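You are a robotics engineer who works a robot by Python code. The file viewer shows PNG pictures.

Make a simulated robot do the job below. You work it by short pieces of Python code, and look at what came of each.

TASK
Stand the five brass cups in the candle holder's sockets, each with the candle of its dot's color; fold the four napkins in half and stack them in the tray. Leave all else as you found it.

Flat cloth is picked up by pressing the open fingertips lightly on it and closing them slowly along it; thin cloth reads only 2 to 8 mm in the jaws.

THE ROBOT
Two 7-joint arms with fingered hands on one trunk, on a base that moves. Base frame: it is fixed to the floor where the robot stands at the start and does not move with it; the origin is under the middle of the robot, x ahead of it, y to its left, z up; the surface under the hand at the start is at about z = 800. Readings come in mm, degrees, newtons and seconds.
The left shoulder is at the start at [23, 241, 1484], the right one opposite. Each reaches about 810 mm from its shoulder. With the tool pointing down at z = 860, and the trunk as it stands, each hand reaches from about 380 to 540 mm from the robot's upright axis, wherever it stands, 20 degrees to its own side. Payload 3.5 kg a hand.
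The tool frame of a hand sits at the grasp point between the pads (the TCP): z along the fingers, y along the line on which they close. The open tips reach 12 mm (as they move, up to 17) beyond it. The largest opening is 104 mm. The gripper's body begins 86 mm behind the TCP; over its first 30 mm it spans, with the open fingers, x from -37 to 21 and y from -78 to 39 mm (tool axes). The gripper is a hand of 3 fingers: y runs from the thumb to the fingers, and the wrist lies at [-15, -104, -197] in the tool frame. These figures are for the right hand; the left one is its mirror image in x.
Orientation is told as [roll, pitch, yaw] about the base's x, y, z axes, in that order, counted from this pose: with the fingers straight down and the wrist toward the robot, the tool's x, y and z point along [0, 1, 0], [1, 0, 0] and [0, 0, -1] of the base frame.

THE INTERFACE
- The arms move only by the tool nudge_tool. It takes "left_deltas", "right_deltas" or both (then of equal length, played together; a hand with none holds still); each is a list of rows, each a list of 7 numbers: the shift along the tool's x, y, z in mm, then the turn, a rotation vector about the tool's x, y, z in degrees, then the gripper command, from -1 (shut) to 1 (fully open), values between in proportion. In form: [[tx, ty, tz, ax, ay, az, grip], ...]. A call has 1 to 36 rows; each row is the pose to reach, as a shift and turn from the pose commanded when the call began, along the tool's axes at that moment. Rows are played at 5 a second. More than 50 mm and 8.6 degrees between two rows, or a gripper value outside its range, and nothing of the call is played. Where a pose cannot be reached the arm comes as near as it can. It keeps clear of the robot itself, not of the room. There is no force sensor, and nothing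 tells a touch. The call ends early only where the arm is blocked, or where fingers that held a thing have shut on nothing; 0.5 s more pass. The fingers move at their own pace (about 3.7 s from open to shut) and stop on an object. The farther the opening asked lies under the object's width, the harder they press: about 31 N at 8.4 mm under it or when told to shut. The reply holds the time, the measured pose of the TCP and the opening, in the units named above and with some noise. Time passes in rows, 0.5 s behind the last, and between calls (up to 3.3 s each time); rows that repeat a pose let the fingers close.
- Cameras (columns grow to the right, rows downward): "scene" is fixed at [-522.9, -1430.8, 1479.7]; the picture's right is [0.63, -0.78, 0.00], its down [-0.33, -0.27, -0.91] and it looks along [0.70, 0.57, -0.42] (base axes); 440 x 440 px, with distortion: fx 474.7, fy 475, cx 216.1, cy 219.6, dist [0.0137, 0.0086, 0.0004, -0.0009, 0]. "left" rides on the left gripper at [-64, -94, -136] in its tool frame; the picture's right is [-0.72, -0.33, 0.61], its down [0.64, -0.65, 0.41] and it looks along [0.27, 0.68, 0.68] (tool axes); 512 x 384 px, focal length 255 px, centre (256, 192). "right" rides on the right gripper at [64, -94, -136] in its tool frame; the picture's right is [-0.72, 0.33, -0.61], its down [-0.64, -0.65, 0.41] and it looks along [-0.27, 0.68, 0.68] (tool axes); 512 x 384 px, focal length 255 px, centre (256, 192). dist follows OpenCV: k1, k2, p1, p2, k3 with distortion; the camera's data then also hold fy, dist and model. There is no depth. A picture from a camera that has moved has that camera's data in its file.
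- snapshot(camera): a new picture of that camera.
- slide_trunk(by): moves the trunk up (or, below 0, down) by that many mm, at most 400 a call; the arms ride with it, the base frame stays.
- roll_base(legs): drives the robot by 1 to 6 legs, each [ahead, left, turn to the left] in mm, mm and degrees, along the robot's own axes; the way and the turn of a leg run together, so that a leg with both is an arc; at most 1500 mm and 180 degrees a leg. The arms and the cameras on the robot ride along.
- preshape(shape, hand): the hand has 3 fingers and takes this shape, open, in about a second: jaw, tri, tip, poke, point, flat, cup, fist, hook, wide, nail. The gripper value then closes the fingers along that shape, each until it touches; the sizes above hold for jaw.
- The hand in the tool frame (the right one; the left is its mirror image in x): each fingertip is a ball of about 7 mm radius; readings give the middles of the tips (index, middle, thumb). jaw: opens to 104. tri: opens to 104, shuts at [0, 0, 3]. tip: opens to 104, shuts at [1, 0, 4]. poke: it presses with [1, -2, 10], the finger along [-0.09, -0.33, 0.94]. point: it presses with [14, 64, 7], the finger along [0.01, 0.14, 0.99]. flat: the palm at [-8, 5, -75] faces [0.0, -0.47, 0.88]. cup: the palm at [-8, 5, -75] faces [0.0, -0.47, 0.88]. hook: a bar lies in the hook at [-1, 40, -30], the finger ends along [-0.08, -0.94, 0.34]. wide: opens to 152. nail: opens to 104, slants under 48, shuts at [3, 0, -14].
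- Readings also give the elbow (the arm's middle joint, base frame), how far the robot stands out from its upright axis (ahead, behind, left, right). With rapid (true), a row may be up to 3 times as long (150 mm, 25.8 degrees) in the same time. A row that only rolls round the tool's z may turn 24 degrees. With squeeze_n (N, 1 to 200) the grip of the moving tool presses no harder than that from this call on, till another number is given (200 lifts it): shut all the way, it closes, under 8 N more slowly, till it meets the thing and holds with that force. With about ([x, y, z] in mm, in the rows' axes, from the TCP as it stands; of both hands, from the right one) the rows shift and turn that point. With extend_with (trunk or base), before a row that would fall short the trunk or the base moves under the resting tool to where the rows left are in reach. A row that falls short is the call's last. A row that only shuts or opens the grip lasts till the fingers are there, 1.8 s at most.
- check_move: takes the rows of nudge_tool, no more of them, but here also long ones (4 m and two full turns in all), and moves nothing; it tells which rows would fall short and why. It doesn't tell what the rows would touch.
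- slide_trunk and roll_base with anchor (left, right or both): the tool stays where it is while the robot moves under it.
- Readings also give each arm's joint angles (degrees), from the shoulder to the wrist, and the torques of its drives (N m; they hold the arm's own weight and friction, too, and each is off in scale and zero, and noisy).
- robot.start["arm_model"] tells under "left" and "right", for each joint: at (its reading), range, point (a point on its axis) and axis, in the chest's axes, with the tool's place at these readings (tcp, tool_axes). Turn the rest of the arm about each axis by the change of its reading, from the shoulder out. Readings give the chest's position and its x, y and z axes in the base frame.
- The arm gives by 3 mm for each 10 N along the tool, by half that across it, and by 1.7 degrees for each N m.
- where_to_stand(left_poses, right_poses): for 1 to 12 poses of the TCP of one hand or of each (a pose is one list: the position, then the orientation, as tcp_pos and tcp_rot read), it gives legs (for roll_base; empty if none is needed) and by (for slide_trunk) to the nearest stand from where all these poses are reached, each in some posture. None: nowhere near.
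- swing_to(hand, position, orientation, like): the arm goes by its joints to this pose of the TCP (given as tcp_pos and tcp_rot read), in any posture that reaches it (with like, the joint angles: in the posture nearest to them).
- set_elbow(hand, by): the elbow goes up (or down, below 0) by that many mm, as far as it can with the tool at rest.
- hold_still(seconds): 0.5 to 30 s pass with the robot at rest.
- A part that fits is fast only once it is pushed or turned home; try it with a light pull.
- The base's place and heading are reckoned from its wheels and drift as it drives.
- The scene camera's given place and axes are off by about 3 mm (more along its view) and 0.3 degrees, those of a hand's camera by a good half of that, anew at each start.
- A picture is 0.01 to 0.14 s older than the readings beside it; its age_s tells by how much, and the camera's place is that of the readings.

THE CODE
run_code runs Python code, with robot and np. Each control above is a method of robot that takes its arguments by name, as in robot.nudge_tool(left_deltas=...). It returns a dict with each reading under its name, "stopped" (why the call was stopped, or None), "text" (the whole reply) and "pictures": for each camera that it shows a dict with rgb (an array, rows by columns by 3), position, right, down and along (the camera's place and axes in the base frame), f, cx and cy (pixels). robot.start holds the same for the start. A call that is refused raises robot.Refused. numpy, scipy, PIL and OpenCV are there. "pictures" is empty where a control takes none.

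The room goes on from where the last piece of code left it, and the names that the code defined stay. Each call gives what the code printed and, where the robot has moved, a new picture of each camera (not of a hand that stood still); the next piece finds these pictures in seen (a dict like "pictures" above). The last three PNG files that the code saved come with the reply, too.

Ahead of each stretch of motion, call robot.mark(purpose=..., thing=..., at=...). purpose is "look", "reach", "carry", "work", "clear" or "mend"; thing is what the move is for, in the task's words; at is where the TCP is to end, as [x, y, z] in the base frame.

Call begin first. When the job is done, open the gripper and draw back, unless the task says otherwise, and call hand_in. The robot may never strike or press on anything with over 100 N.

Request:
begin()

```text
The code runs in /workdir/runs/start0.
t: 0.0
left_tcp_pos: [278.5, -49.8, 1000.6]
left_tcp_rot: [0.2, 0.1, 0.0]
left_finger_gap: 103.6
left_shape: jaw
left_fingertips: [[-5.9, 57.9, 2.9], [12.0, 58.6, 4.1], [-0.9, -58.3, 2.2]]
left_joint angles: [8.0, 2.2, -68.6, 97.7, -26.6, -84.9, 68.5]
left_joint torques: [3.77, -4.74, 0.38, 6.0, -0.73, 0.39, 0.03]
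left_elbow: [73.0, 225.0, 1186.0]
right_tcp_pos: [392.3, -423.6, 987.9]
right_tcp_rot: [-0.1, 0.0, 0.0]
right_finger_gap: 103.6
right_shape: jaw
right_fingertips: [[6.0, 57.6, 2.9], [-10.9, 59.3, 4.4], [0.3, -58.7, 1.8]]
right_joint angles: [-7.8, 30.4, 7.6, 91.7, 35.4, -50.2, -7.4]
right_joint torques: [4.54, 6.98, 3.45, 5.01, 0.11, 0.63, -0.01]
right_elbow: [14.0, -396.0, 1224.0]
trunk travel left (down, up): [-578.0, 176.0]
robot x, y, heading: [-2.3, -2.4, 0.1]
stands out: [470.0, 240.0, 300.0, 480.0]
chest position: [2.8, 0.0, 1484.1]
chest axes: [[1.0, 0.0, -0.0078], [0.0, 1.0, 0.0], [0.0078, 0.0, 1.0]]
at 0 s; pictures: scene, right, left
```

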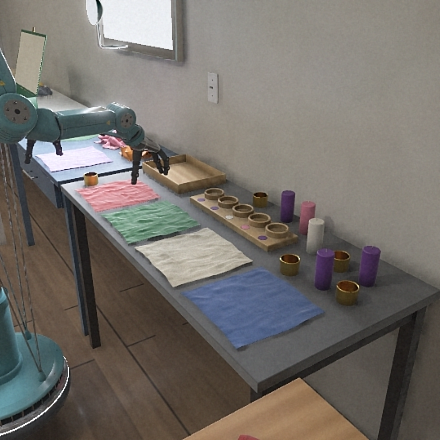

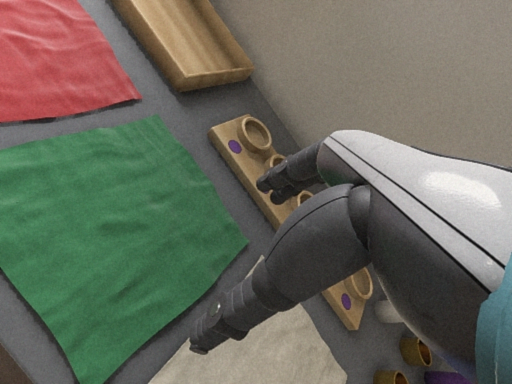

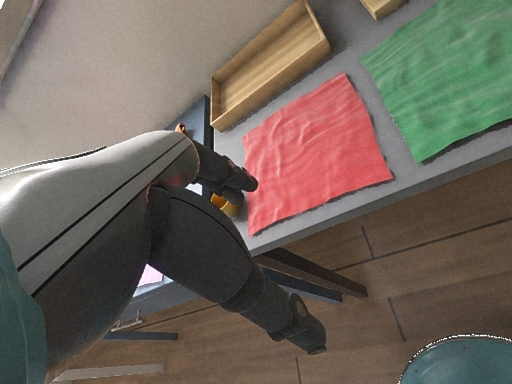

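```python
import numpy as np, cv2, json
from PIL import Image
s=robot.start
for k,v in s.items():
    if k!='pictures' and k!='text': print(k,v)
for k,p in s['pictures'].items():
    print(k,{a:b for a,b in p.items() if a!='rgb'})
im=Image.fromarray(s['pictures']['scene']['rgb'])
im.crop((40,120,440,420)).resize((1600,1200),Image.LANCZOS).save('a.png')
Image.fromarray(s['pictures']['right']['rgb']).resize((1536,1152),Image.LANCZOS).save('b.png')
Image.fromarray(s['pictures']['left']['rgb']).resize((1536,1152),Image.LANCZOS).save('c.png')
print([a for a in dir(robot) if not a.startswith('_')])
```

```text
stopped None
t 0.0
left_tcp_pos [278.5, -49.8, 1000.6]
left_tcp_rot [0.2, 0.1, 0.0]
left_finger_gap 103.6
left_shape jaw
left_fingertips [[-5.9, 57.9, 2.9], [12.0, 58.6, 4.1], [-0.9, -58.3, 2.2]]
left_joint angles [8.0, 2.2, -68.6, 97.7, -26.6, -84.9, 68.5]
left_joint torques [3.77, -4.74, 0.38, 6.0, -0.73, 0.39, 0.03]
left_elbow [73.0, 225.0, 1186.0]
right_tcp_pos [392.3, -423.6, 987.9]
right_tcp_rot [-0.1, 0.0, 0.0]
right_finger_gap 103.6
right_shape jaw
right_fingertips [[6.0, 57.6, 2.9], [-10.9, 59.3, 4.4], [0.3, -58.7, 1.8]]
right_joint angles [-7.8, 30.4, 7.6, 91.7, 35.4, -50.2, -7.4]
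right_joint torques [4.54, 6.98, 3.45, 5.01, 0.11, 0.63, -0.01]
right_elbow [14.0, -396.0, 1224.0]
trunk travel left (down, up) [-578.0, 176.0]
robot x, y, heading [-2.3, -2.4, 0.1]
stands out [470.0, 240.0, 300.0, 480.0]
chest position [2.8, 0.0, 1484.1]
chest axes [[1.0, 0.0, -0.0078], [0.0, 1.0, 0.0], [0.0078, 0.0, 1.0]]
arm_model {'left': {'at': [8.02, 2.18, -68.62, 97.72, -26.58, -84.93, 68.54], 'range': [[-66.0, 170.0], [-23.0, 147.0], [-147.0, 147.0], [2.0, 144.0], [-164.0, 164.0], [-115.0, 115.0], [-172.0, 172.0]], 'point': [[20.0, 173.5, 0.0], [20.0, 240.5, 0.0], [32.6, 244.0, -89.5], [72.5, 225.3, -298.0], [108.6, 140.2, -312.9], [173.7, -35.4, -284.7], [207.1, -35.2, -328.4]], 'axis': [[0.0, -1.0, 0.0], [0.9902, 0.0, 0.1394], [-0.1393, -0.0381, 0.9895], [-0.9201, -0.3643, -0.1436], [-0.3439, 0.9272, -0.1486], [-0.7391, -0.3649, -0.5662], [-0.6074, -0.0026, 0.7944]], 'slides': [False, False, False, False, False, False, False], 'tcp': [279.5, -49.8, -481.3], 'tool_axes': [[-0.0008, 1.0, 0.0027], [1.0, 0.0008, 0.007], [0.007, 0.0027, -1.0]]}, 'right': {'at': [-7.83, 30.36, 7.58, 91.65, 35.43, -50.19, -7.4], 'range': [[-66.0, 170.0], [-23.0, 147.0], [-147.0, 147.0], [2.0, 144.0], [-164.0, 164.0], [-115.0, 115.0], [-172.0, 172.0]], 'point': [[20.0, -173.5, 0.0], [20.0, -240.5, 0.0], [9.4, -286.3, -77.3], [13.0, -396.2, -259.8], [99.1, -419.7, -288.3], [287.2, -438.4, -296.7], [320.7, -438.5, -340.4]], 'axis': [[0.0, -1.0, 0.0], [-0.9907, 0.0, 0.1362], [-0.1175, -0.5055, -0.8548], [-0.0624, -0.8553, 0.5143], [0.9941, -0.0991, -0.0443], [-0.1024, -0.9917, -0.0774], [0.6087, -0.0009, -0.7934]], 'slides': [False, False, False, False, False, False, False], 'tcp': [393.4, -423.6, -493.1], 'tool_axes': [[0.0001, 1.0, -0.001], [1.0, -0.0001, 0.0086], [0.0086, -0.001, -1.0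]]}}
scene {'position': array([ -522.9, -1430.8,  1479.7]), 'right': array([ 0.6316, -0.7753,  0.    ]), 'down': array([-0.3281, -0.2673, -0.906 ]), 'along': array([ 0.7025,  0.5723, -0.4232]), 'f': 474.7, 'cx': 216.1, 'cy': 219.6, 'fy': 475.0, 'dist': array([ 0.0137,  0.0086,  0.0004, -0.0009,  0.    ]), 'model': 'radial', 'age_s': 0.053}
right {'position': array([ 297. , -360.6, 1124.8]), 'right': array([ 0.3269, -0.7179,  0.6147]), 'down': array([-0.6523, -0.642 , -0.4029]), 'along': array([ 0.6839, -0.2692, -0.6782]), 'f': 254.8, 'cx': 256.0, 'cy': 192.0, 'age_s': 0.015}
left {'position': array([ 184.6, -114.1, 1136.5]), 'right': array([-0.3259, -0.7187, -0.6143]), 'down': array([-0.6545,  0.6404, -0.4019]), 'along': array([ 0.6823,  0.2711, -0.679 ]), 'f': 254.8, 'cx': 256.0, 'cy': 192.0, 'age_s': 0.033}
['Refused', 'start']
at 0 s; pictures: a.png, b.png, c.png
```

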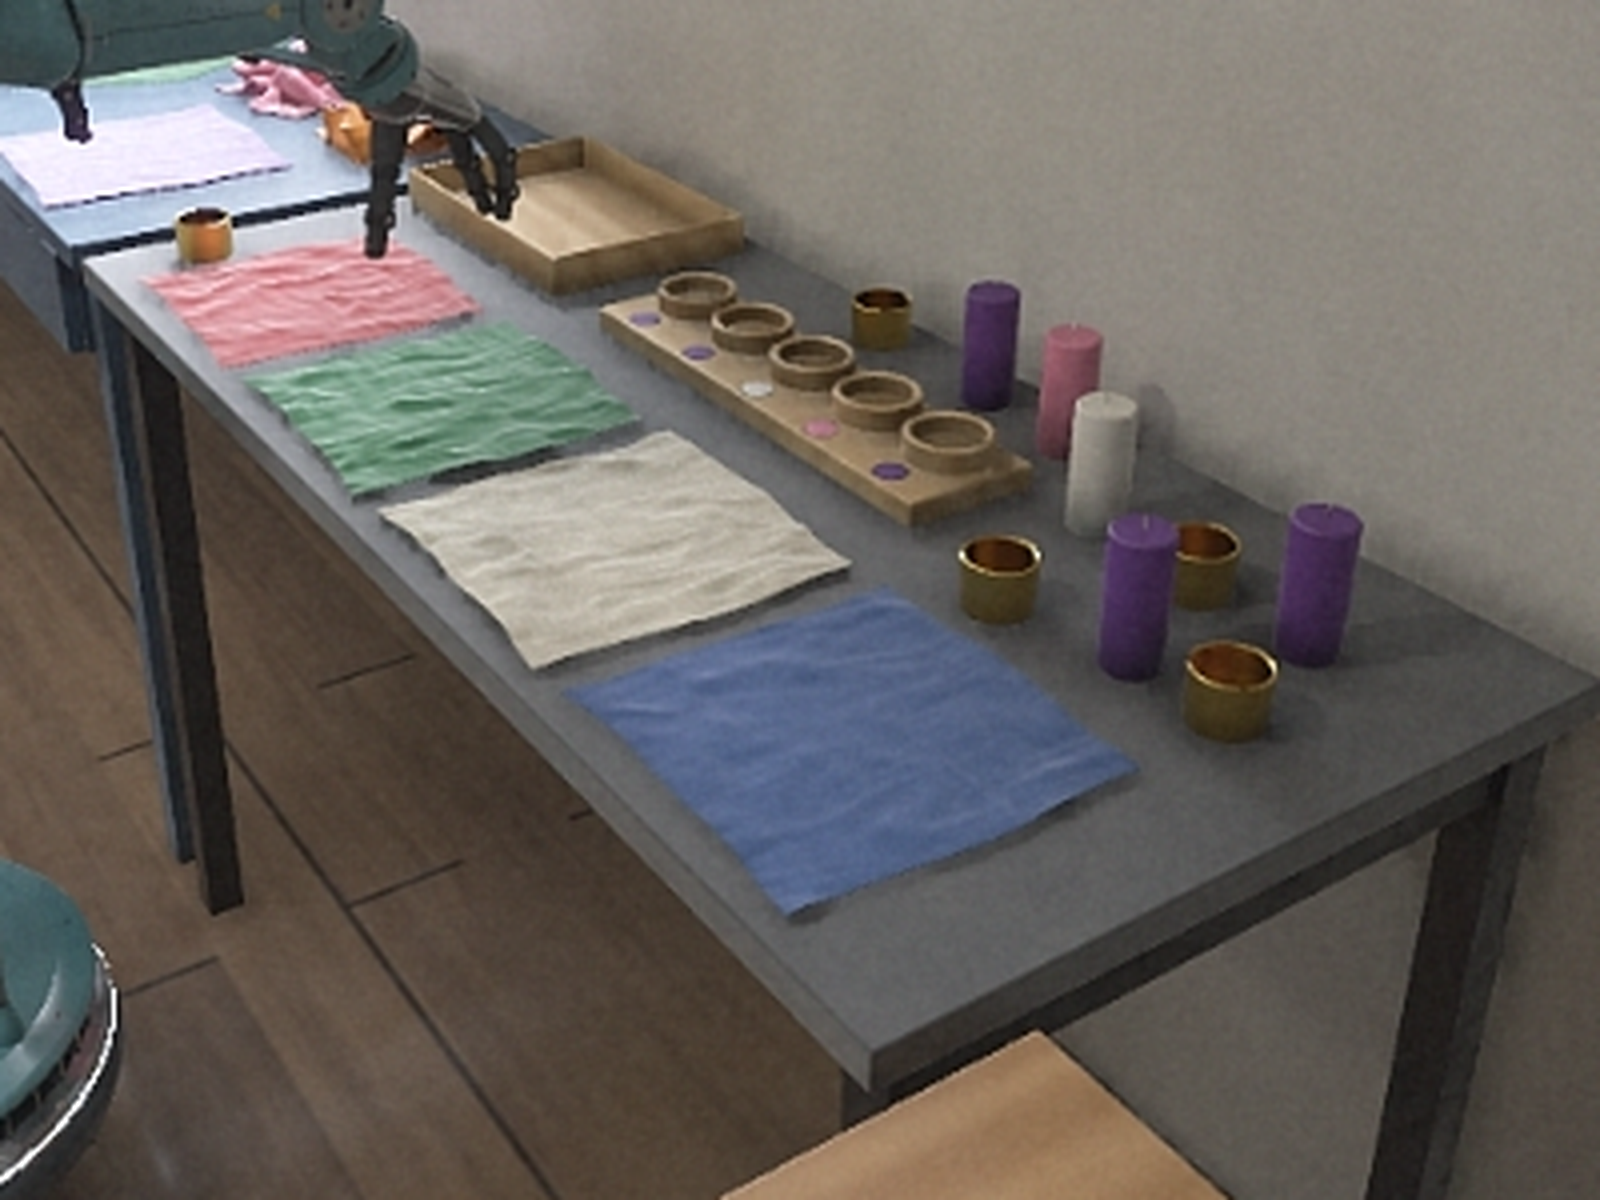

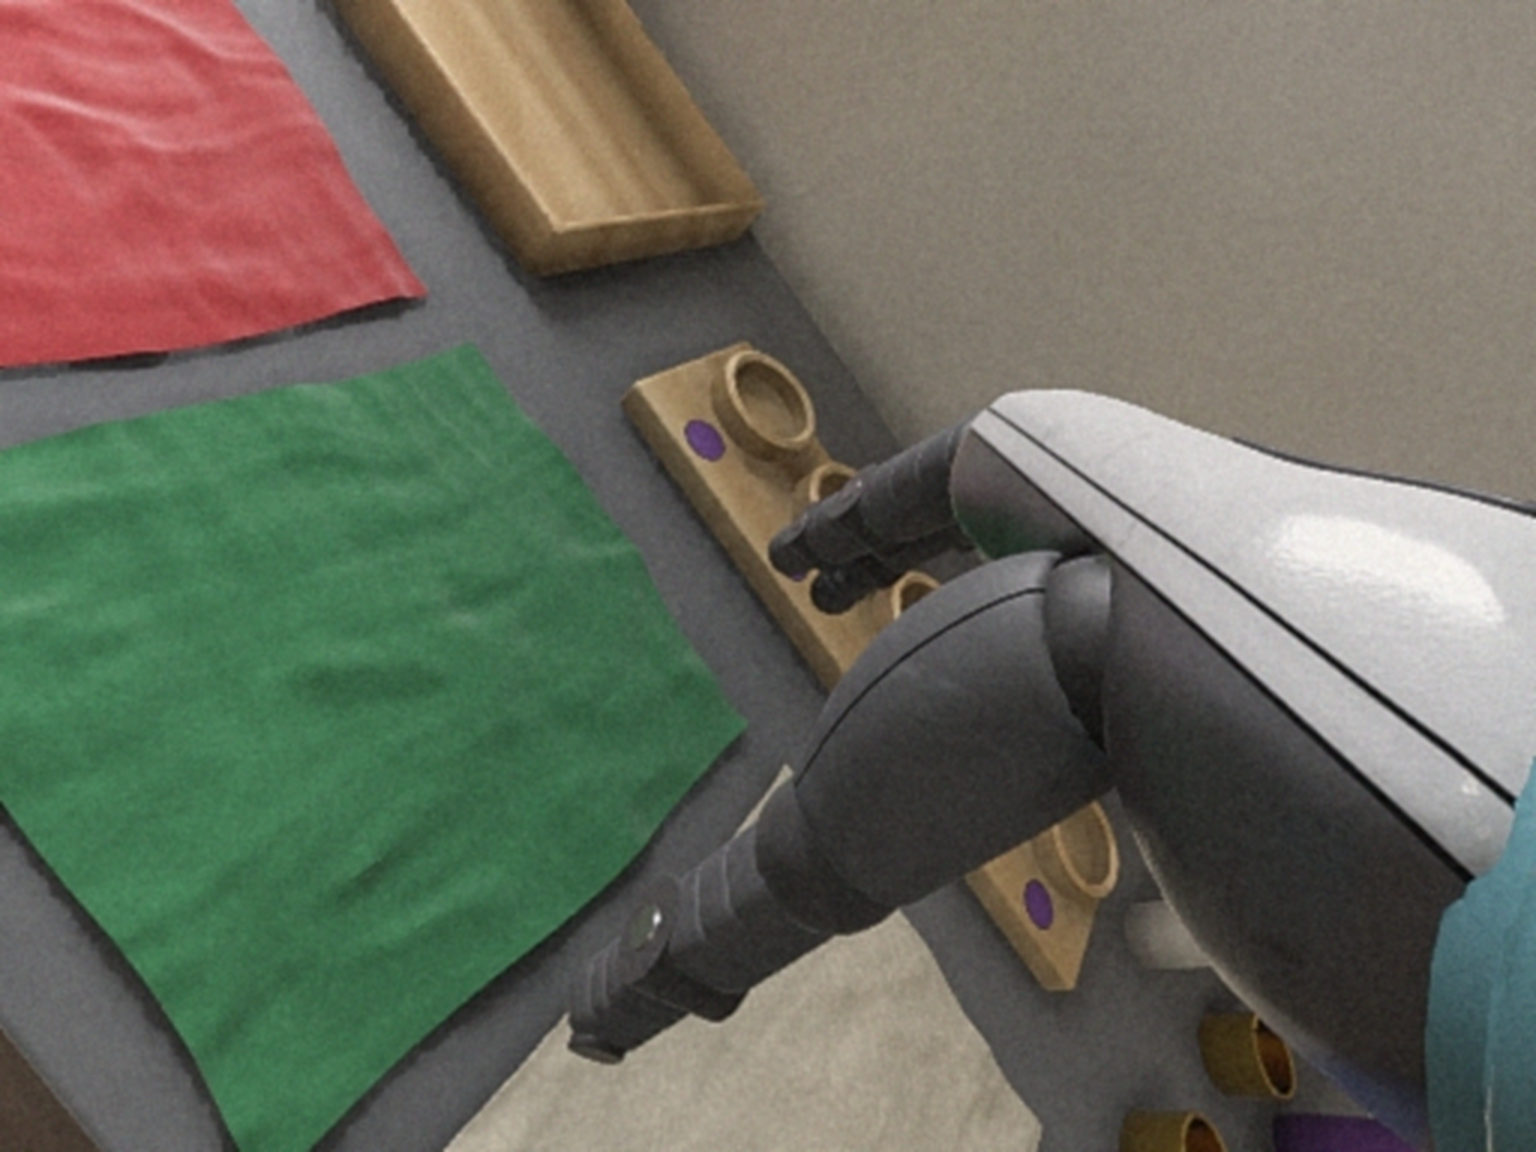

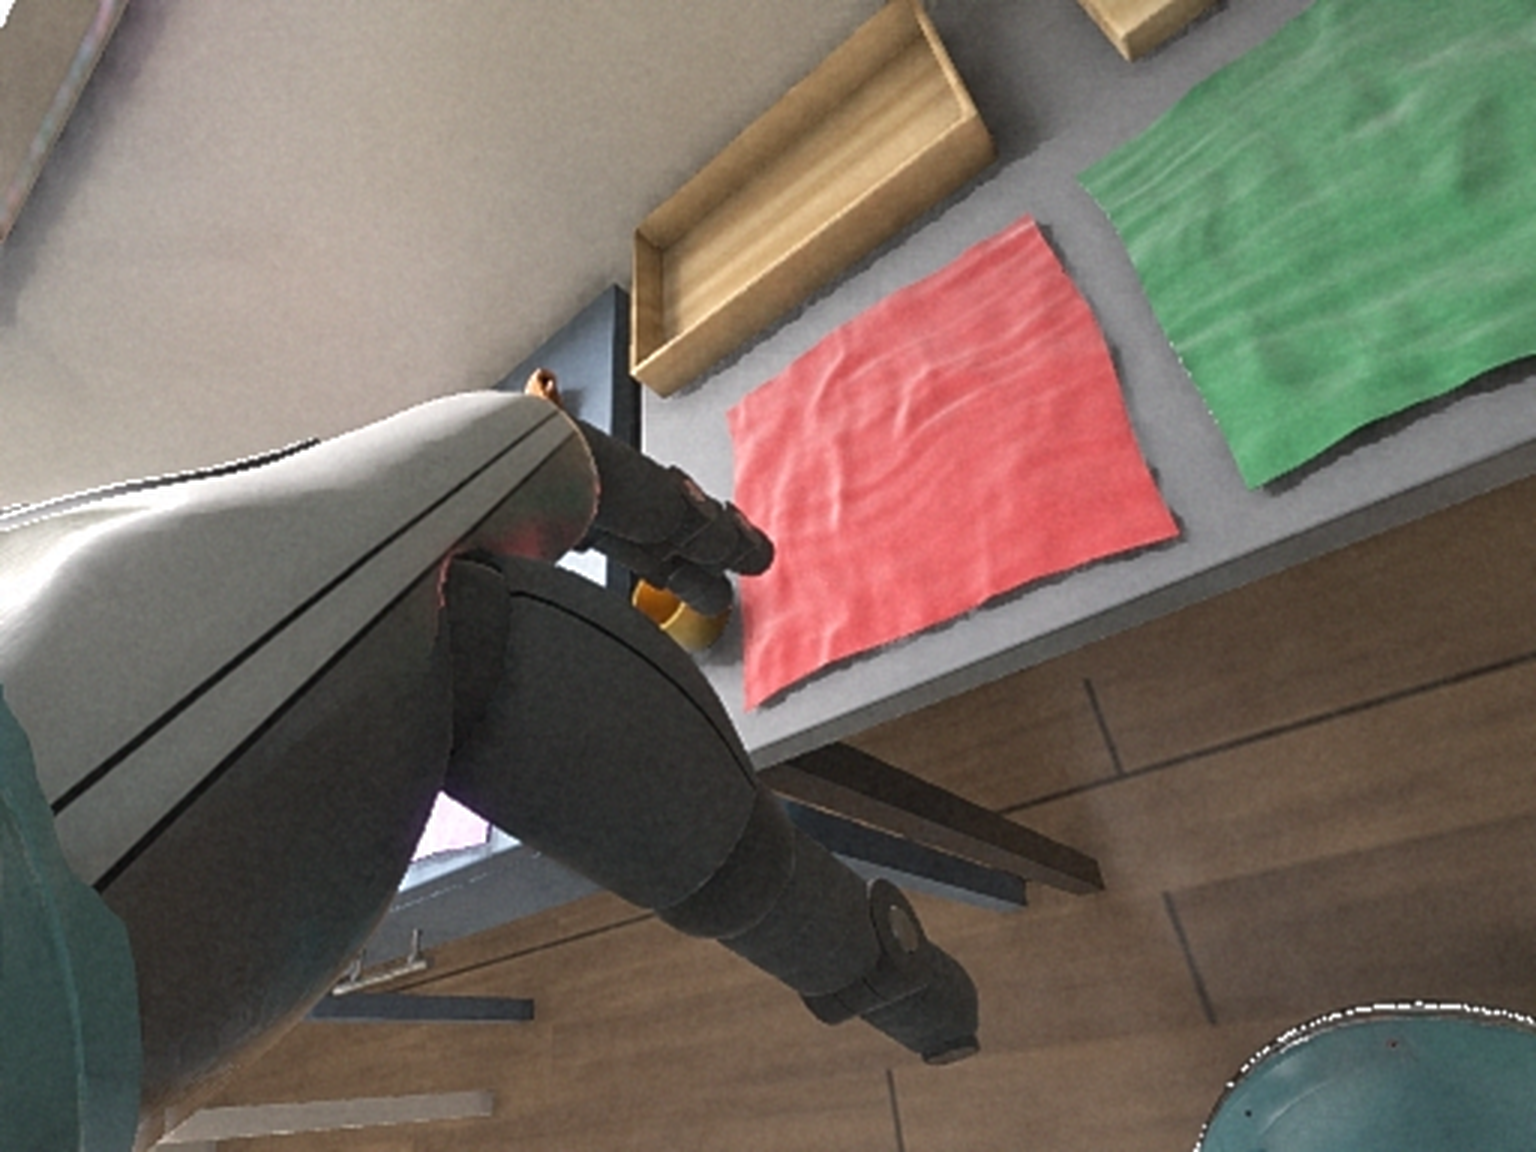

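```python
from scipy.spatial.transform import Rotation as Rot
from scipy.optimize import least_squares
def camR(c):
    R=np.array([c['right'],c['down'],c['along']],float)
    u,_,vt=np.linalg.svd(R); return u@vt
def camK(c):
    return np.array([[c['f'],0,c['cx']],[0,c.get('fy',c['f']),c['cy']],[0,0,1.]])
def proj(c,P):
    P=np.atleast_2d(np.array(P,float)); q=(P-c['position'])@camR(c).T
    x=q[:,0]/q[:,2]; y=q[:,1]/q[:,2]
    if 'dist' in c:
        k1,k2,p1,p2,k3=c['dist']; r2=x*x+y*y; g=1+k1*r2+k2*r2*r2+k3*r2**3
        x,y=x*g+2*p1*x*y+p2*(r2+2*x*x), y*g+p1*(r2+2*y*y)+2*p2*x*y
    uv=np.stack([x*c['f']+c['cx'],y*c.get('fy',c['f'])+c['cy']],1)
    uv[q[:,2]<=1]=-1e4
    return uv
def ray(c,uv):
    p=cv2.undistortPoints(np.array([[uv]],float),camK(c),np.array(c.get('dist',np.zeros(5)),float))[0,0]
    d=camR(c).T@np.array([p[0],p[1],1]); return d/np.linalg.norm(d)
def onz(c,uv,z):
    d=ray(c,uv); return c['position']+d*(z-c['position'][2])/d[2]
def tri(obs):
    A=np.zeros((3,3)); b=np.zeros(3)
    for c,uv in obs:
        d=ray(c,uv); M=np.eye(3)-np.outer(d,d); A+=M; b+=M@c['position']
    P=np.linalg.solve(A,b)
    return P,[np.round(proj(c,P)[0]-uv,1) for c,uv in obs]
def avg(cam,n=6):
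    ps=[robot.snapshot(camera=cam)['pictures'][cam] for i in range(n)]
    c=dict(ps[-1]); c['rgb']=np.mean([p['rgb'].astype(float) for p in ps],0).round().astype(np.uint8)
    for k in ['position','right','down','along']: c[k]=np.mean([p[k] for p in ps],0)
    return c
def topview(c,z,xr,yr,s=1.0,grid=50):
    xs=np.arange(xr[1],xr[0],-1/s); ys=np.arange(yr[1],yr[0],-1/s)
    Y,X=np.meshgrid(ys,xs); P=np.stack([X.ravel(),Y.ravel(),np.full(X.size,z)],1)
    uv=proj(c,P).astype(np.float32).reshape(*X.shape,2)
    im=cv2.remap(c['rgb'],uv[...,0],uv[...,1],cv2.INTER_CUBIC)
    if grid:
        ov=im.copy()
        for x in np.arange(np.ceil(xr[0]/grid)*grid,xr[1],grid):
            r=int(round((xr[1]-x)*s)); cv2.line(ov,(0,r),(im.shape[1],r),(255,255,0),1)
        for y in np.arange(np.ceil(yr[0]/grid)*grid,yr[1],grid):
            r=int(round((yr[1]-y)*s)); cv2.line(ov,(r,0),(r,im.shape[0]),(255,255,0),1)
        im=cv2.addWeighted(im,.75,ov,.25,0)
        for x in np.arange(np.ceil(xr[0]/grid)*grid,xr[1],grid):
            r=int(round((xr[1]-x)*s)); cv2.putText(im,str(int(x)),(2,r-2),0,.4,(255,255,0),1)
        for y in np.arange(np.ceil(yr[0]/grid)*grid,yr[1],grid):
            r=int(round((yr[1]-y)*s)); cv2.putText(im,str(int(y)),(r+2,12),0,.4,(255,255,0),1)
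    return im
def save(im,n): Image.fromarray(im).save(n)
S0=avg('scene',10); R0=avg('right'); L0=avg('left')
sc=lambda u,v:((u+.5)/4-.5+40,(v+.5)/4-.5+120)
h3=lambda u,v:((u+.5)/3-.5,(v+.5)/3-.5)
for n,o in {'red far right':[(S0,sc(484,313)),(R0,h3(427,294)),(L0,h3(1030,215))],
 'green far left':[(S0,sc(508,321)),(R0,h3(473,343)),(L0,h3(1078,179))],
 'green far right':[(S0,sc(641,419)),(R0,h3(747,724))],
 'green near left':[(S0,sc(243,378)),(L0,h3(1252,489))],
 'red near left':[(S0,sc(141,279)),(L0,h3(747,710))],
 'tray top near right':[(S0,sc(555,260)),(R0,h3(553,229)),(L0,h3(973,113))],
 'tray bot near right':[(S0,sc(555,293)),(R0,h3(537,277)),(L0,h3(996,158))],
 'tray top far right':[(S0,sc(745,213)),(R0,h3(763,205))],
 'tray top near left':[(S0,sc(411,169)),(L0,h3(632,371))],
 'tray top far left':[(S0,sc(585,138)),(L0,h3(635,230))],
 'dot1':[(S0,sc(645,319)),(R0,h3(705,440))],
 'dot5':[(S0,sc(889,471)),(R0,h3(1039,904))],
 'sock1':[(S0,sc(697,288)),(R0,h3(769,399))],
 'holder top nl':[(S0,sc(601,309)),(R0,h3(637,385)),(L0,h3(1122,38))],
 'holder bot nl':[(S0,sc(601,331)),(R0,h3(621,404)),(L0,h3(1131,61))],
 }.items():
    P,e=tri(o); print(n,P.round(1),e)
save(topview(S0,800,(200,850),(-1200,300),1.1),'a.png')
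save(topview(R0,800,(200,850),(-1200,300),1.1),'b.png')
save(topview(L0,800,(200,850),(-1200,300),1.1),'c.png')
```

```text
red far right [ 604.5 -246.2  807.5] [array([-0.4,  0.7]), array([-0., -0.]), array([-0.9, -1.4])]
green far left [ 601.3 -278.5  807. ] [array([-0.8,  1.3]), array([ 0.4, -0.1]), array([-1.4, -2.3])]
green far right [ 520.3 -511.7  812.5] [array([-0.3,  0.3]), array([ 0.8, -0.5])]
green near left [ 364.5 -197.5  812. ] [array([-1. ,  0.8]), array([-1.5, -3.1])]
red near left [449.3  65.4 810.2] [array([-1.3,  0.9]), array([-1. , -3.2])]
tray top near right [ 677.5 -266.5  841.7] [array([-0.8,  1.1]), array([ 2.1, -0.1]), array([-1.1, -0.6])]
tray bot near right [ 676.6 -268.1  807.6] [array([-0.4,  1.5]), array([-0.4, -1.5]), array([-0.6, -2.4])]
tray top far right [ 884.2 -332.3  844.8] [array([-0.5,  1.4]), array([ 1.8, -1.9])]
tray top near left [774.9  31.7 844.5] [array([-0.3,  0.9]), array([-1.2, -1.2])]
tray top far left [978.4 -32.6 842.6] [array([-0.1,  0.8]), array([-1. , -0.9])]
dot1 [ 649.5 -403.9  828.9] [array([-0.5,  0.7]), array([ 1.3, -0.9])]
dot5 [ 543.7 -737.1  827.9] [array([-0.4,  0.6]), array([ 1.1, -0.7])]
sock1 [ 703.6 -419.1  844.7] [array([-0.5,  0.9]), array([ 1.5, -1.2])]
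holder top nl [ 647.5 -352.9  823.9] [array([-0.5,  1.2]), array([ 0.2, -0.8]), array([-0.6, -1.9])]
holder bot nl [ 647.1 -353.5  804.8] [array([-0.3,  0.6]), array([ 0.4, -0.6]), array([-0.1, -0.8])]
at 0 s; pictures: a.png, b.png, c.png
```

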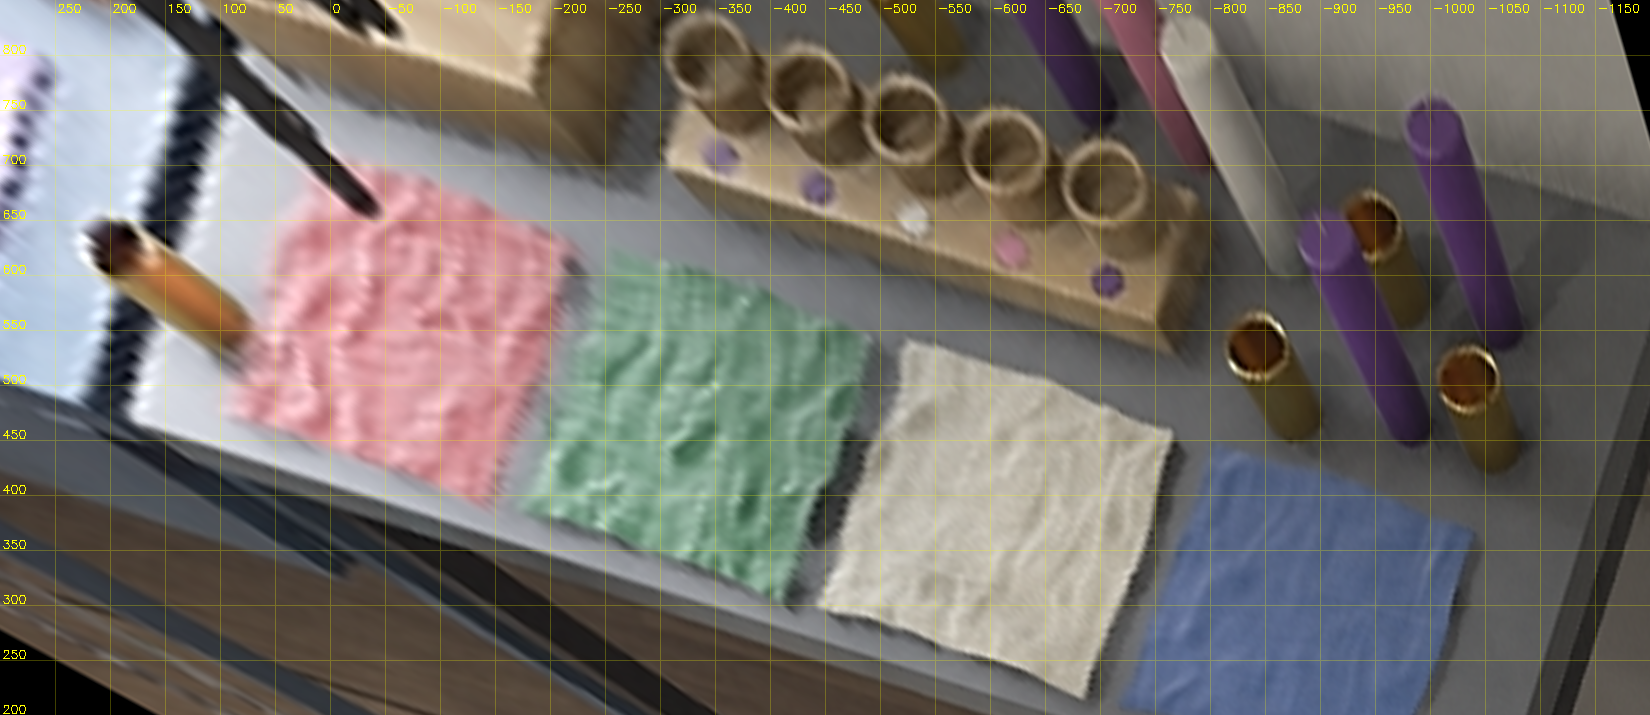

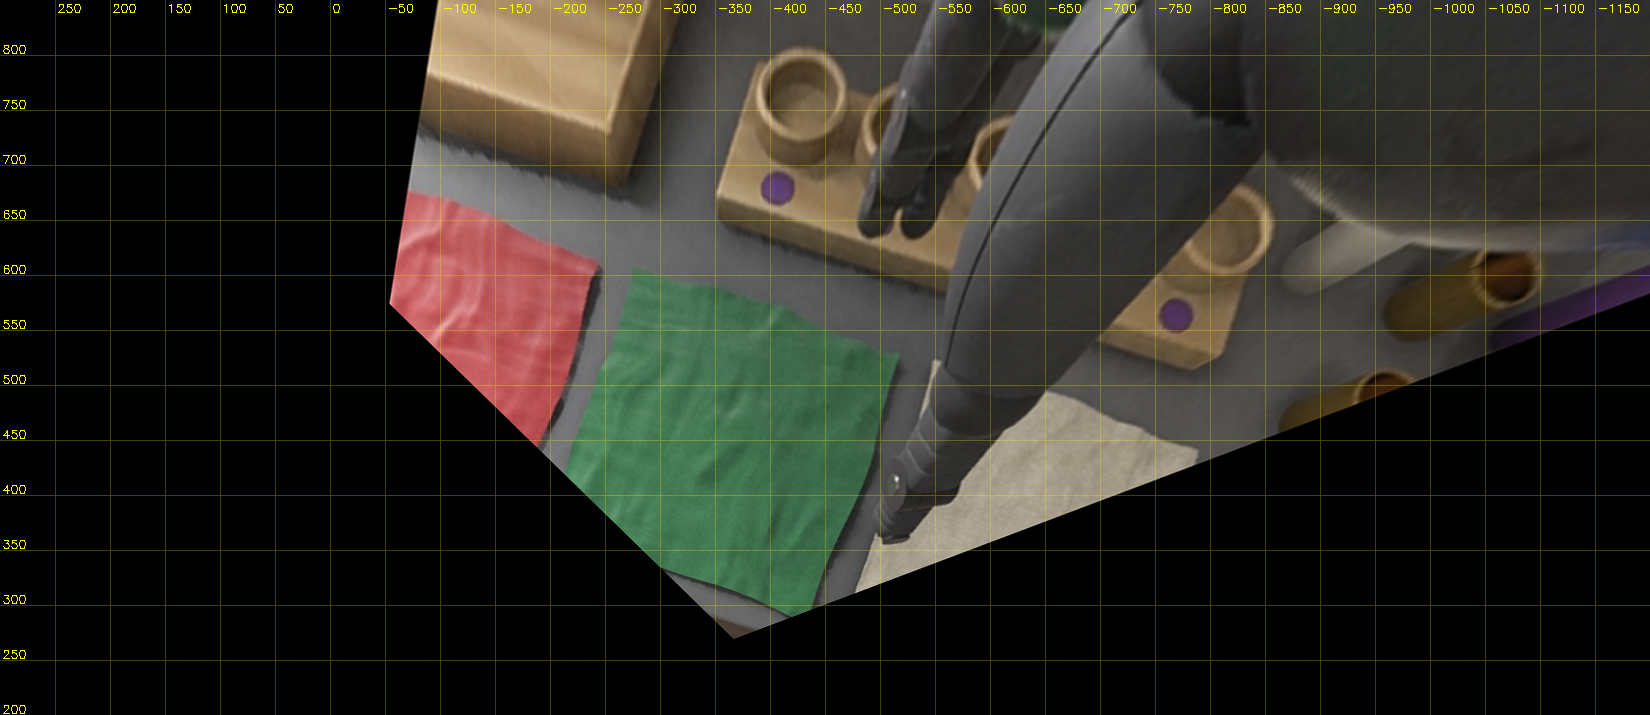

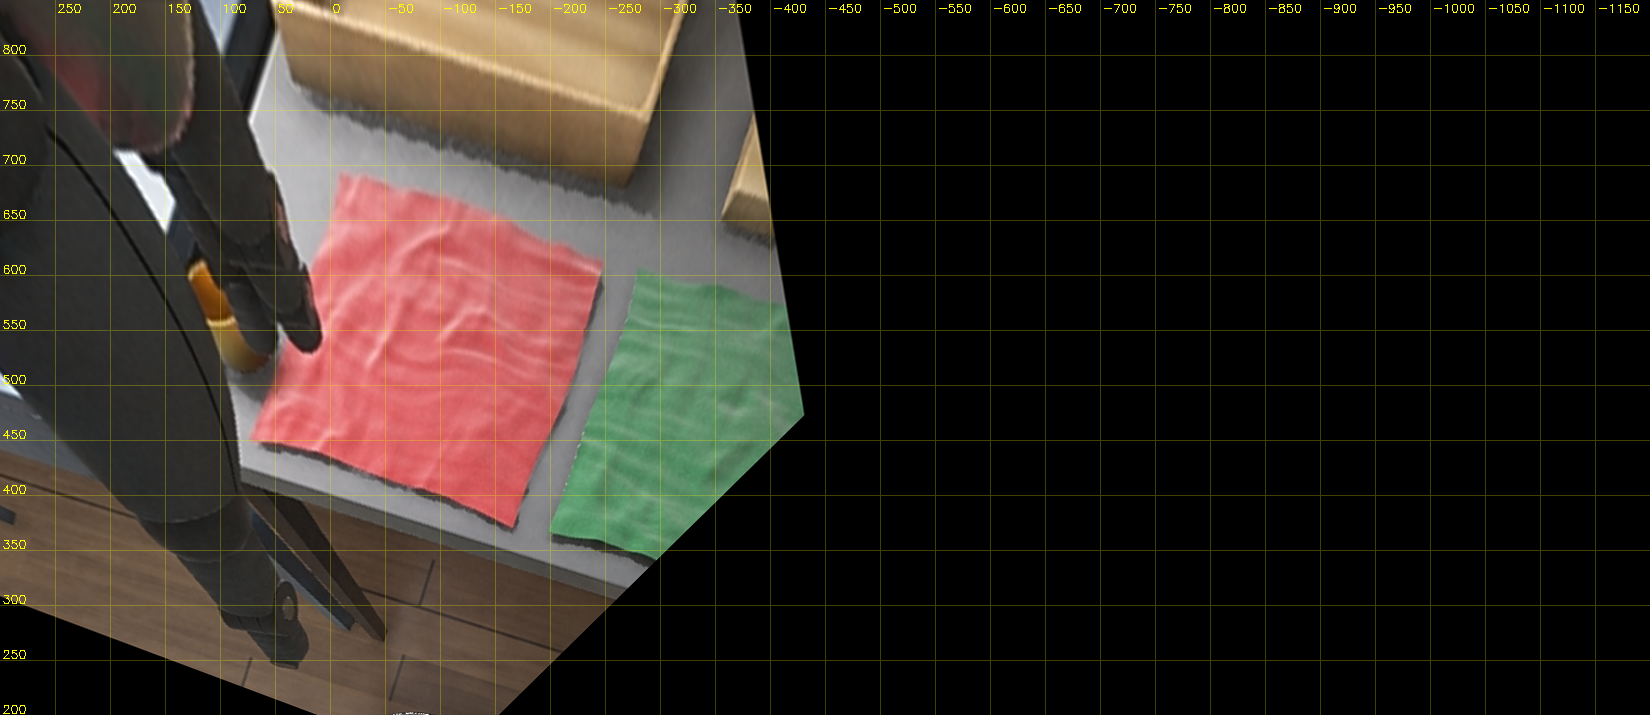

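```python
def crop(c,x0,y0,x1,y1,k=8,ticks=10,gamma=1.0):
    im=c['rgb'] if isinstance(c,dict) else c
    if gamma!=1: im=(255*(im/255.)**gamma).astype(np.uint8)
    M=np.array([[1/k,0,x0],[0,1/k,y0]])
    out=cv2.warpAffine(im,M,(int((x1-x0)*k),int((y1-y0)*k)),flags=cv2.INTER_CUBIC|cv2.WARP_INVERSE_MAP)
    if ticks:
        for x in range(int(np.ceil(x0/ticks)*ticks),int(x1),ticks):
            X=int((x-x0)*k); cv2.line(out,(X,0),(X,8),(255,255,0),1); cv2.putText(out,str(x),(X+2,20),0,.4,(255,255,0),1)
        for y in range(int(np.ceil(y0/ticks)*ticks),int(y1),ticks):
            Y=int((y-y0)*k); cv2.line(out,(0,Y),(8,Y),(255,255,0),1); cv2.putText(out,str(y),(10,Y+4),0,.4,(255,255,0),1)
    return out
save(crop(S0,180,175,330,265,10),'a.png')
save(crop(S0,270,235,400,315,10),'b.png')
save(crop(S0,0,0,240,440,3,20,0.7),'c.png')
```

```text
at 0 s; pictures: a.png, b.png, c.png
```

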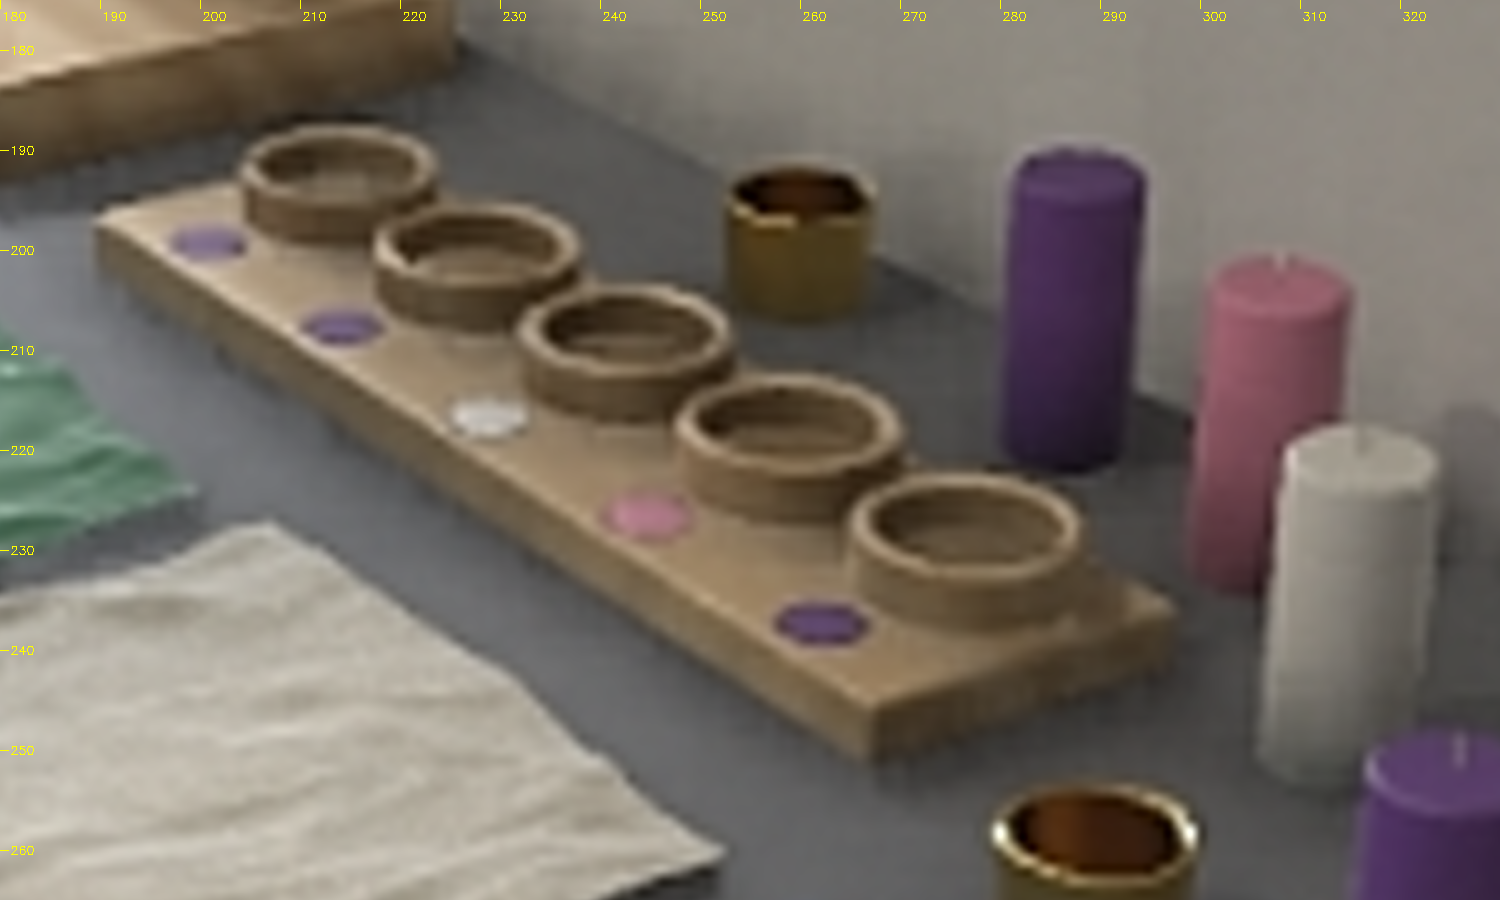

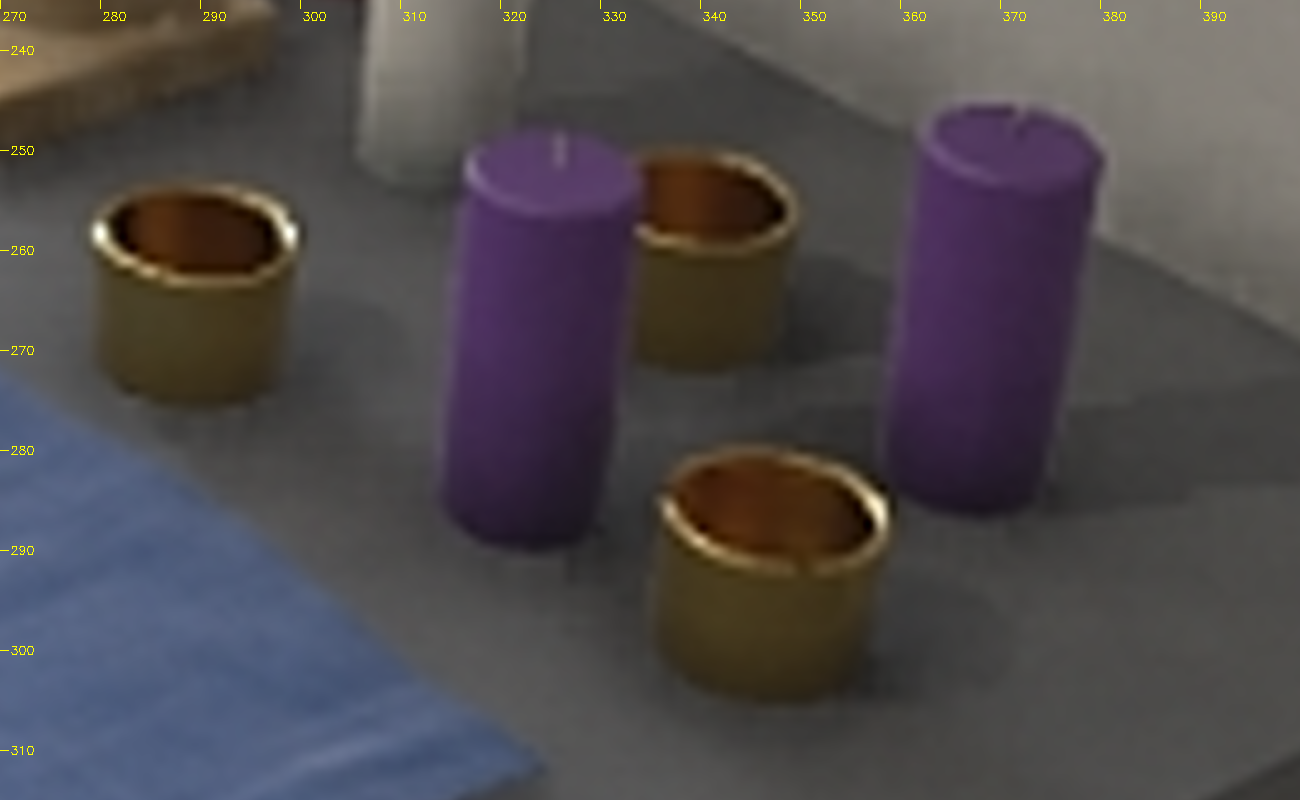

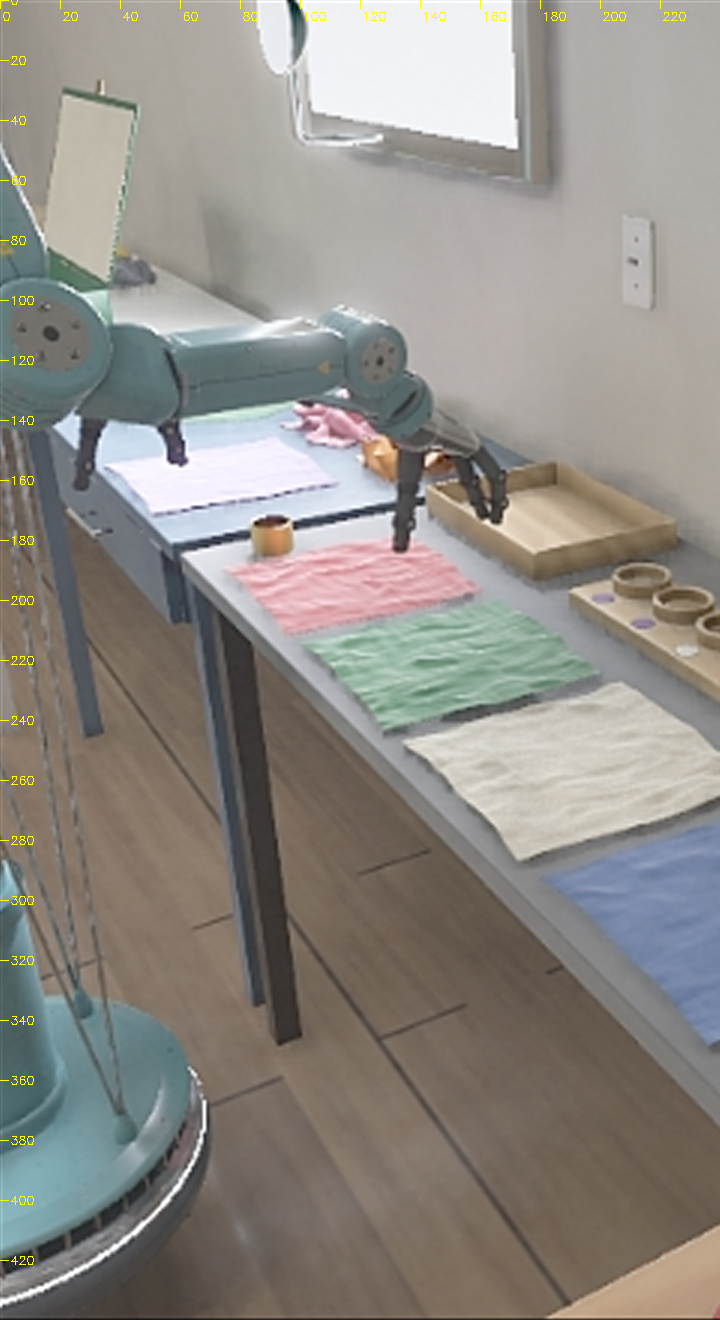

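```python
obs={'red far right':[('S',sc(484,313)),('R',h3(427,294)),('L',h3(1030,215))],
 'green far left':[('S',sc(508,321)),('R',h3(473,343)),('L',h3(1078,179))],
 'green far right':[('S',(200.1,224.1)),('R',h3(747,724))],
 'green near left':[('S',sc(243,378)),('L',h3(1252,489))],
 'red near left':[('S',sc(141,279)),('L',h3(747,710))],
 'tray top near right':[('S',sc(555,260)),('R',h3(553,229)),('L',h3(973,113))],
 'tray bot near right':[('S',sc(555,293)),('R',h3(537,277)),('L',h3(996,158))],
 'tray top far right':[('S',sc(745,213)),('R',h3(763,205))],
 'tray top near left':[('S',sc(411,169)),('L',h3(632,371))],
 'tray top far left':[('S',sc(585,138)),('L',h3(635,230))],
 'dot1':[('S',(200.8,199.3)),('R',h3(705,440))],
 'dot5':[('S',(262.0,237.3)),('R',h3(1039,904))],
 'sock1':[('S',(213.9,191.7)),('R',h3(769,399))],
 'holder top nl':[('S',(189.6,197)),('R',h3(637,385)),('L',h3(1122,38))],
 'holder bot nl':[('S',(189.8,202.2)),('R',h3(621,404)),('L',h3(1131,61))],
 'holder bot nr':[('S',(267.0,251.4)),('R',h3(1046,990))],
}
def adj(c,p):
    c=dict(c); R=camR(c); dR=Rot.from_rotvec(np.radians(p[3:6])).as_matrix()
    c['position']=c['position']+R.T@p[:3]; R2=dR@R
    c['right'],c['down'],c['along']=R2; return c
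C0={'S':S0,'R':R0,'L':L0}
P0=np.array([tri([(C0[k],uv) for k,uv in o])[0] for o in obs.values()])
def res(x):
    C={k:adj(C0[k],x[6*i:6*i+6]) for i,k in enumerate('SRL')}
    r=list(x[:6]/[3,3,6,.3,.3,.3])+list(x[6:12]/[2,2,2,.2,.2,.2])+list(x[12:18]/[2,2,2,.2,.2,.2])
    for P,o in zip(x[18:].reshape(-1,3),obs.values()):
        for k,uv in o: r+=list((proj(C[k],P)[0]-uv)/0.5)
    return np.array(r)
sol=least_squares(res,np.r_[np.zeros(18),P0.ravel()],loss='soft_l1')
print(sol.x[:18].round(2).reshape(3,6))
TH=np.radians(-17.6); eU=np.array([np.cos(TH),np.sin(TH),0]); eV=np.array([-np.sin(TH),np.cos(TH),0]); eZ=np.array([0,0,1.])
TM=np.array([eU,eV,eZ])
T=lambda P:np.array(P,float)@TM.T
B=lambda Q:np.array(Q,float)@TM
for n,P in zip(obs,sol.x[18:].reshape(-1,3)): print(n,P.round(1),T(P).round(1))
sadj=sol.x[:6].copy(); S1=adj(S0,sadj)
print()
for z in (800,803):
  for n,uv in {'table nl':(60.5,184.5),'table nr':sc(872,1052),'table fr':sc(1600,683),'back edge':(235,187),'back edge2':(385,262)}.items(): print(n,z,T(onz(S1,uv,z)).round())
for z in (700,750,800):
  print('wood',z,[T(onz(S1,uv,z)).round() for uv in [sc(1038,1030),sc(720,1199),sc(1228,1199)]])
print('leg',T(onz(S1,(93,347),0)))
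```

```text
[[ 0.05  0.32 -1.37  0.16  0.15  0.01]
 [-0.96  0.69 -1.1  -0.08  0.01  0.08]
 [-0.4  -1.64  0.87 -0.07 -0.02 -0.07]]
red far right [ 601.6 -245.8  808.1] [647.7 -52.4 808.1]
green far left [ 598.6 -277.6  806.4] [654.5 -83.6 806.4]
green far right [ 518.8 -510.8  810.6] [ 649.  -330.   810.6]
green near left [ 363.  -197.   810.1] [405.6 -78.  810.1]
red near left [447.6  66.7 807.4] [406.5 198.9 807.4]
tray top near right [ 669.2 -265.6  844.7] [718.2 -50.8 844.7]
tray bot near right [ 675.4 -267.9  805.2] [724.8 -51.1 805.2]
tray top far right [ 880.6 -330.6  840.5] [939.3 -48.8 840.5]
tray top near left [766.1  28.1 845.9] [721.8 258.4 845.9]
tray top far left [967.9 -35.7 843.8] [933.4 258.6 843.8]
dot1 [ 646.7 -402.2  826.7] [ 738.  -187.8  826.7]
dot5 [ 542.  -736.2  826. ] [ 739.2 -537.8  826. ]
sock1 [ 700.9 -417.5  842. ] [ 794.3 -186.   842. ]
holder top nl [ 644.7 -352.   823.3] [ 720.9 -140.6  823.3]
holder bot nl [ 643.6 -352.6  805.8] [ 720.1 -141.5  805.8]
holder bot nr [ 510.3 -776.2  805.2] [ 721.2 -585.6  805.2]

table nl 800 [383. 303. 800.]
table nr 800 [ 384. -979.  800.]
table fr 800 [ 968. -978.  800.]
back edge 800 [ 949. -100.  800.]
back edge2 800 [ 968. -808.  800.]
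table nl 803 [381. 295. 803.]
table nr 803 [ 382. -982.  803.]
table fr 803 [ 963. -981.  803.]
back edge 803 [ 945. -106.  803.]
back edge2 803 [ 963. -812.  803.]
wood 700 [array([ 539., -937.,  700.]), array([ 323., -937.,  700.]), array([  540., -1078.,   700.])]
wood 750 [array([ 500., -975.,  750.]), array([ 298., -975.,  750.]), array([  501., -1107.,   750.])]
wood 800 [array([  461., -1012.,   800.]), array([  273., -1012.,   800.]), array([  462., -1135.,   800.])]
leg [409.9110295 260.0501773   0.       ]
at 0 s; pictures: none, as the robot has not moved
```

```python
ZT=803.
def circ(P,r,n=72):
    a=np.linspace(0,2*np.pi,n); return np.array(P,float)+r*np.stack([np.cos(a),np.sin(a),0*a],1)
def fitcyl(c,l,r_,bot,z0):
    # l,r_: left and right extremes of top ellipse; bot: lowest pixel of the foot
    mid=(np.array(l)+r_)/2
    def f(x):
        e=proj(c,circ([x[0],x[1],z0+x[3]],x[2],361)); b=proj(c,circ([x[0],x[1],z0],x[2],361))
        return [e[:,0].min()-l[0],e[:,0].max()-r_[0],(e[:,1].min()+e[:,1].max())/2-mid[1],b[:,1].max()-bot]
    p=onz(c,mid,z0+60); return least_squares(f,[p[0],p[1],25,60]).x
items={'cupB':((252.5,194.5),(267.7,194.7),207.3),'cupC':((279.1,258.3),(299.8,258.5),275.7),'cupD':((329.8,255),(349.8,255.5),272.3),'cupE':((336,285.8),(358.9,286.5),305.3),
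 'cupA':((83.7,173.7),(97.5,173.7),185.7),
 'purp1':((281.2,192.2),(294.7,192.4),222.2),'pink':((301,203.6),(315.3,203.9),234.8),'white':((308.4,221),(324,221.3),254.3),'purp2':((316.6,252),(334.3,252.7),290),'purp3':((362,249.5),(380.3,250.5),286.5)}
OBJ={}
for n,(l,r_,b) in items.items():
    x=fitcyl(S1,l,r_,b,ZT); OBJ[n]=x; print(n,x.round(1),T([x[0],x[1],0]).round(1))
for n,(l,r_,b) in {'s1':((204,191.7),(224,191.7),199.6),'s2':((217.4,199.7),(238.2,199.7),208.2),'s3':((231.8,208.2),(253.4,208.2),217.2),'s4':((247.6,217.4),(270.3,217.4),227.1),'s5':((264.7,227.6),(288.4,227.6),238)}.items():
    x=fitcyl(S1,l,r_,b,824); OBJ[n]=x; print(n,x.round(1),T([x[0],x[1],0]).round(1))
def topT(c,z,ur,vr,s=1.0,grid=50,xf=None):
    us=np.arange(ur[1],ur[0],-1/s); vs=np.arange(vr[1],vr[0],-1/s)
    V,U=np.meshgrid(vs,us); P=np.stack([U.ravel(),V.ravel(),np.full(U.size,z)],1)
    P=B(P) if xf is None else xf(P)
    uv=proj(c,P).astype(np.float32).reshape(*U.shape,2)
    im=cv2.remap(c['rgb'],uv[...,0],uv[...,1],cv2.INTER_CUBIC)
    if grid:
        ov=im.copy()
        gu=np.arange(np.ceil(ur[0]/grid)*grid,ur[1],grid); gv=np.arange(np.ceil(vr[0]/grid)*grid,vr[1],grid)
        for x in gu:
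            r=int(round((ur[1]-x)*s)); cv2.line(ov,(0,r),(im.shape[1],r),(255,255,0),1)
        for y in gv:
            r=int(round((vr[1]-y)*s)); cv2.line(ov,(r,0),(r,im.shape[0]),(255,255,0),1)
        im=cv2.addWeighted(im,.75,ov,.25,0)
        for x in gu:
            r=int(round((ur[1]-x)*s)); cv2.putText(im,str(int(x)),(2,r-2),0,.4,(255,255,0),1)
        for y in gv:
            r=int(round((vr[1]-y)*s)); cv2.putText(im,str(int(y)),(r+2,12),0,.4,(255,255,0),1)
    return im
im=topT(S1,807,(340,1020),(-1050,350),1.15)
for n,x in OBJ.items():
    q=T([x[0],x[1],0]); cv2.circle(im,(int((350-q[1])*1.15),int((1020-q[0])*1.15)),int(x[2]*1.15),(0,255,255),1); cv2.putText(im,n,(int((350-q[1])*1.15)-18,int((1020-q[0])*1.15)),0,.4,(0,255,255),1)
save(im,'a.png')
```

```text
cupB [ 788.3 -559.2   27.    37.7] [ 920.5 -294.7    0. ]
cupC [ 462.8 -878.7   27.6   37.6] [ 706.8 -697.6    0. ]
cupD [ 563.5 -976.3   26.5   38.1] [ 832.3 -760.2    0. ]
cupE [  436.  -1058.7    27.     37.4] [ 735.7 -877.4    0. ]
cupA [538.9  81.   26.5  40.7] [489.2 240.1   0. ]
purp1 [ 738.7 -700.4   21.8   97.8] [ 916.  -444.3    0. ]
pink [ 699.3 -797.2   21.8   96.6] [ 907.6 -548.4    0. ]
white [ 604.  -876.8   21.9   96. ] [ 840.9 -653.1    0. ]
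purp2 [ 453.3 -984.3   21.6   97.5] [ 729.7 -801.2    0. ]
purp3 [  541.8 -1066.     22.2    95. ] [ 838.7 -852.3    0. ]
s1 [ 707.4 -413.1   36.2   16. ] [ 799.2 -179.9    0. ]
s2 [ 679.1 -498.6   36.1   16.6] [ 798.1 -269.9    0. ]
s3 [ 652.6 -581.9   36.    16.7] [ 798.  -357.4    0. ]
s4 [ 626.3 -666.1   36.1   17.1] [ 798.4 -445.6    0. ]
s5 [ 598.8 -750.1   35.9   17.5] [ 797.6 -534.     0. ]
at 0 s; pictures: a.png
```

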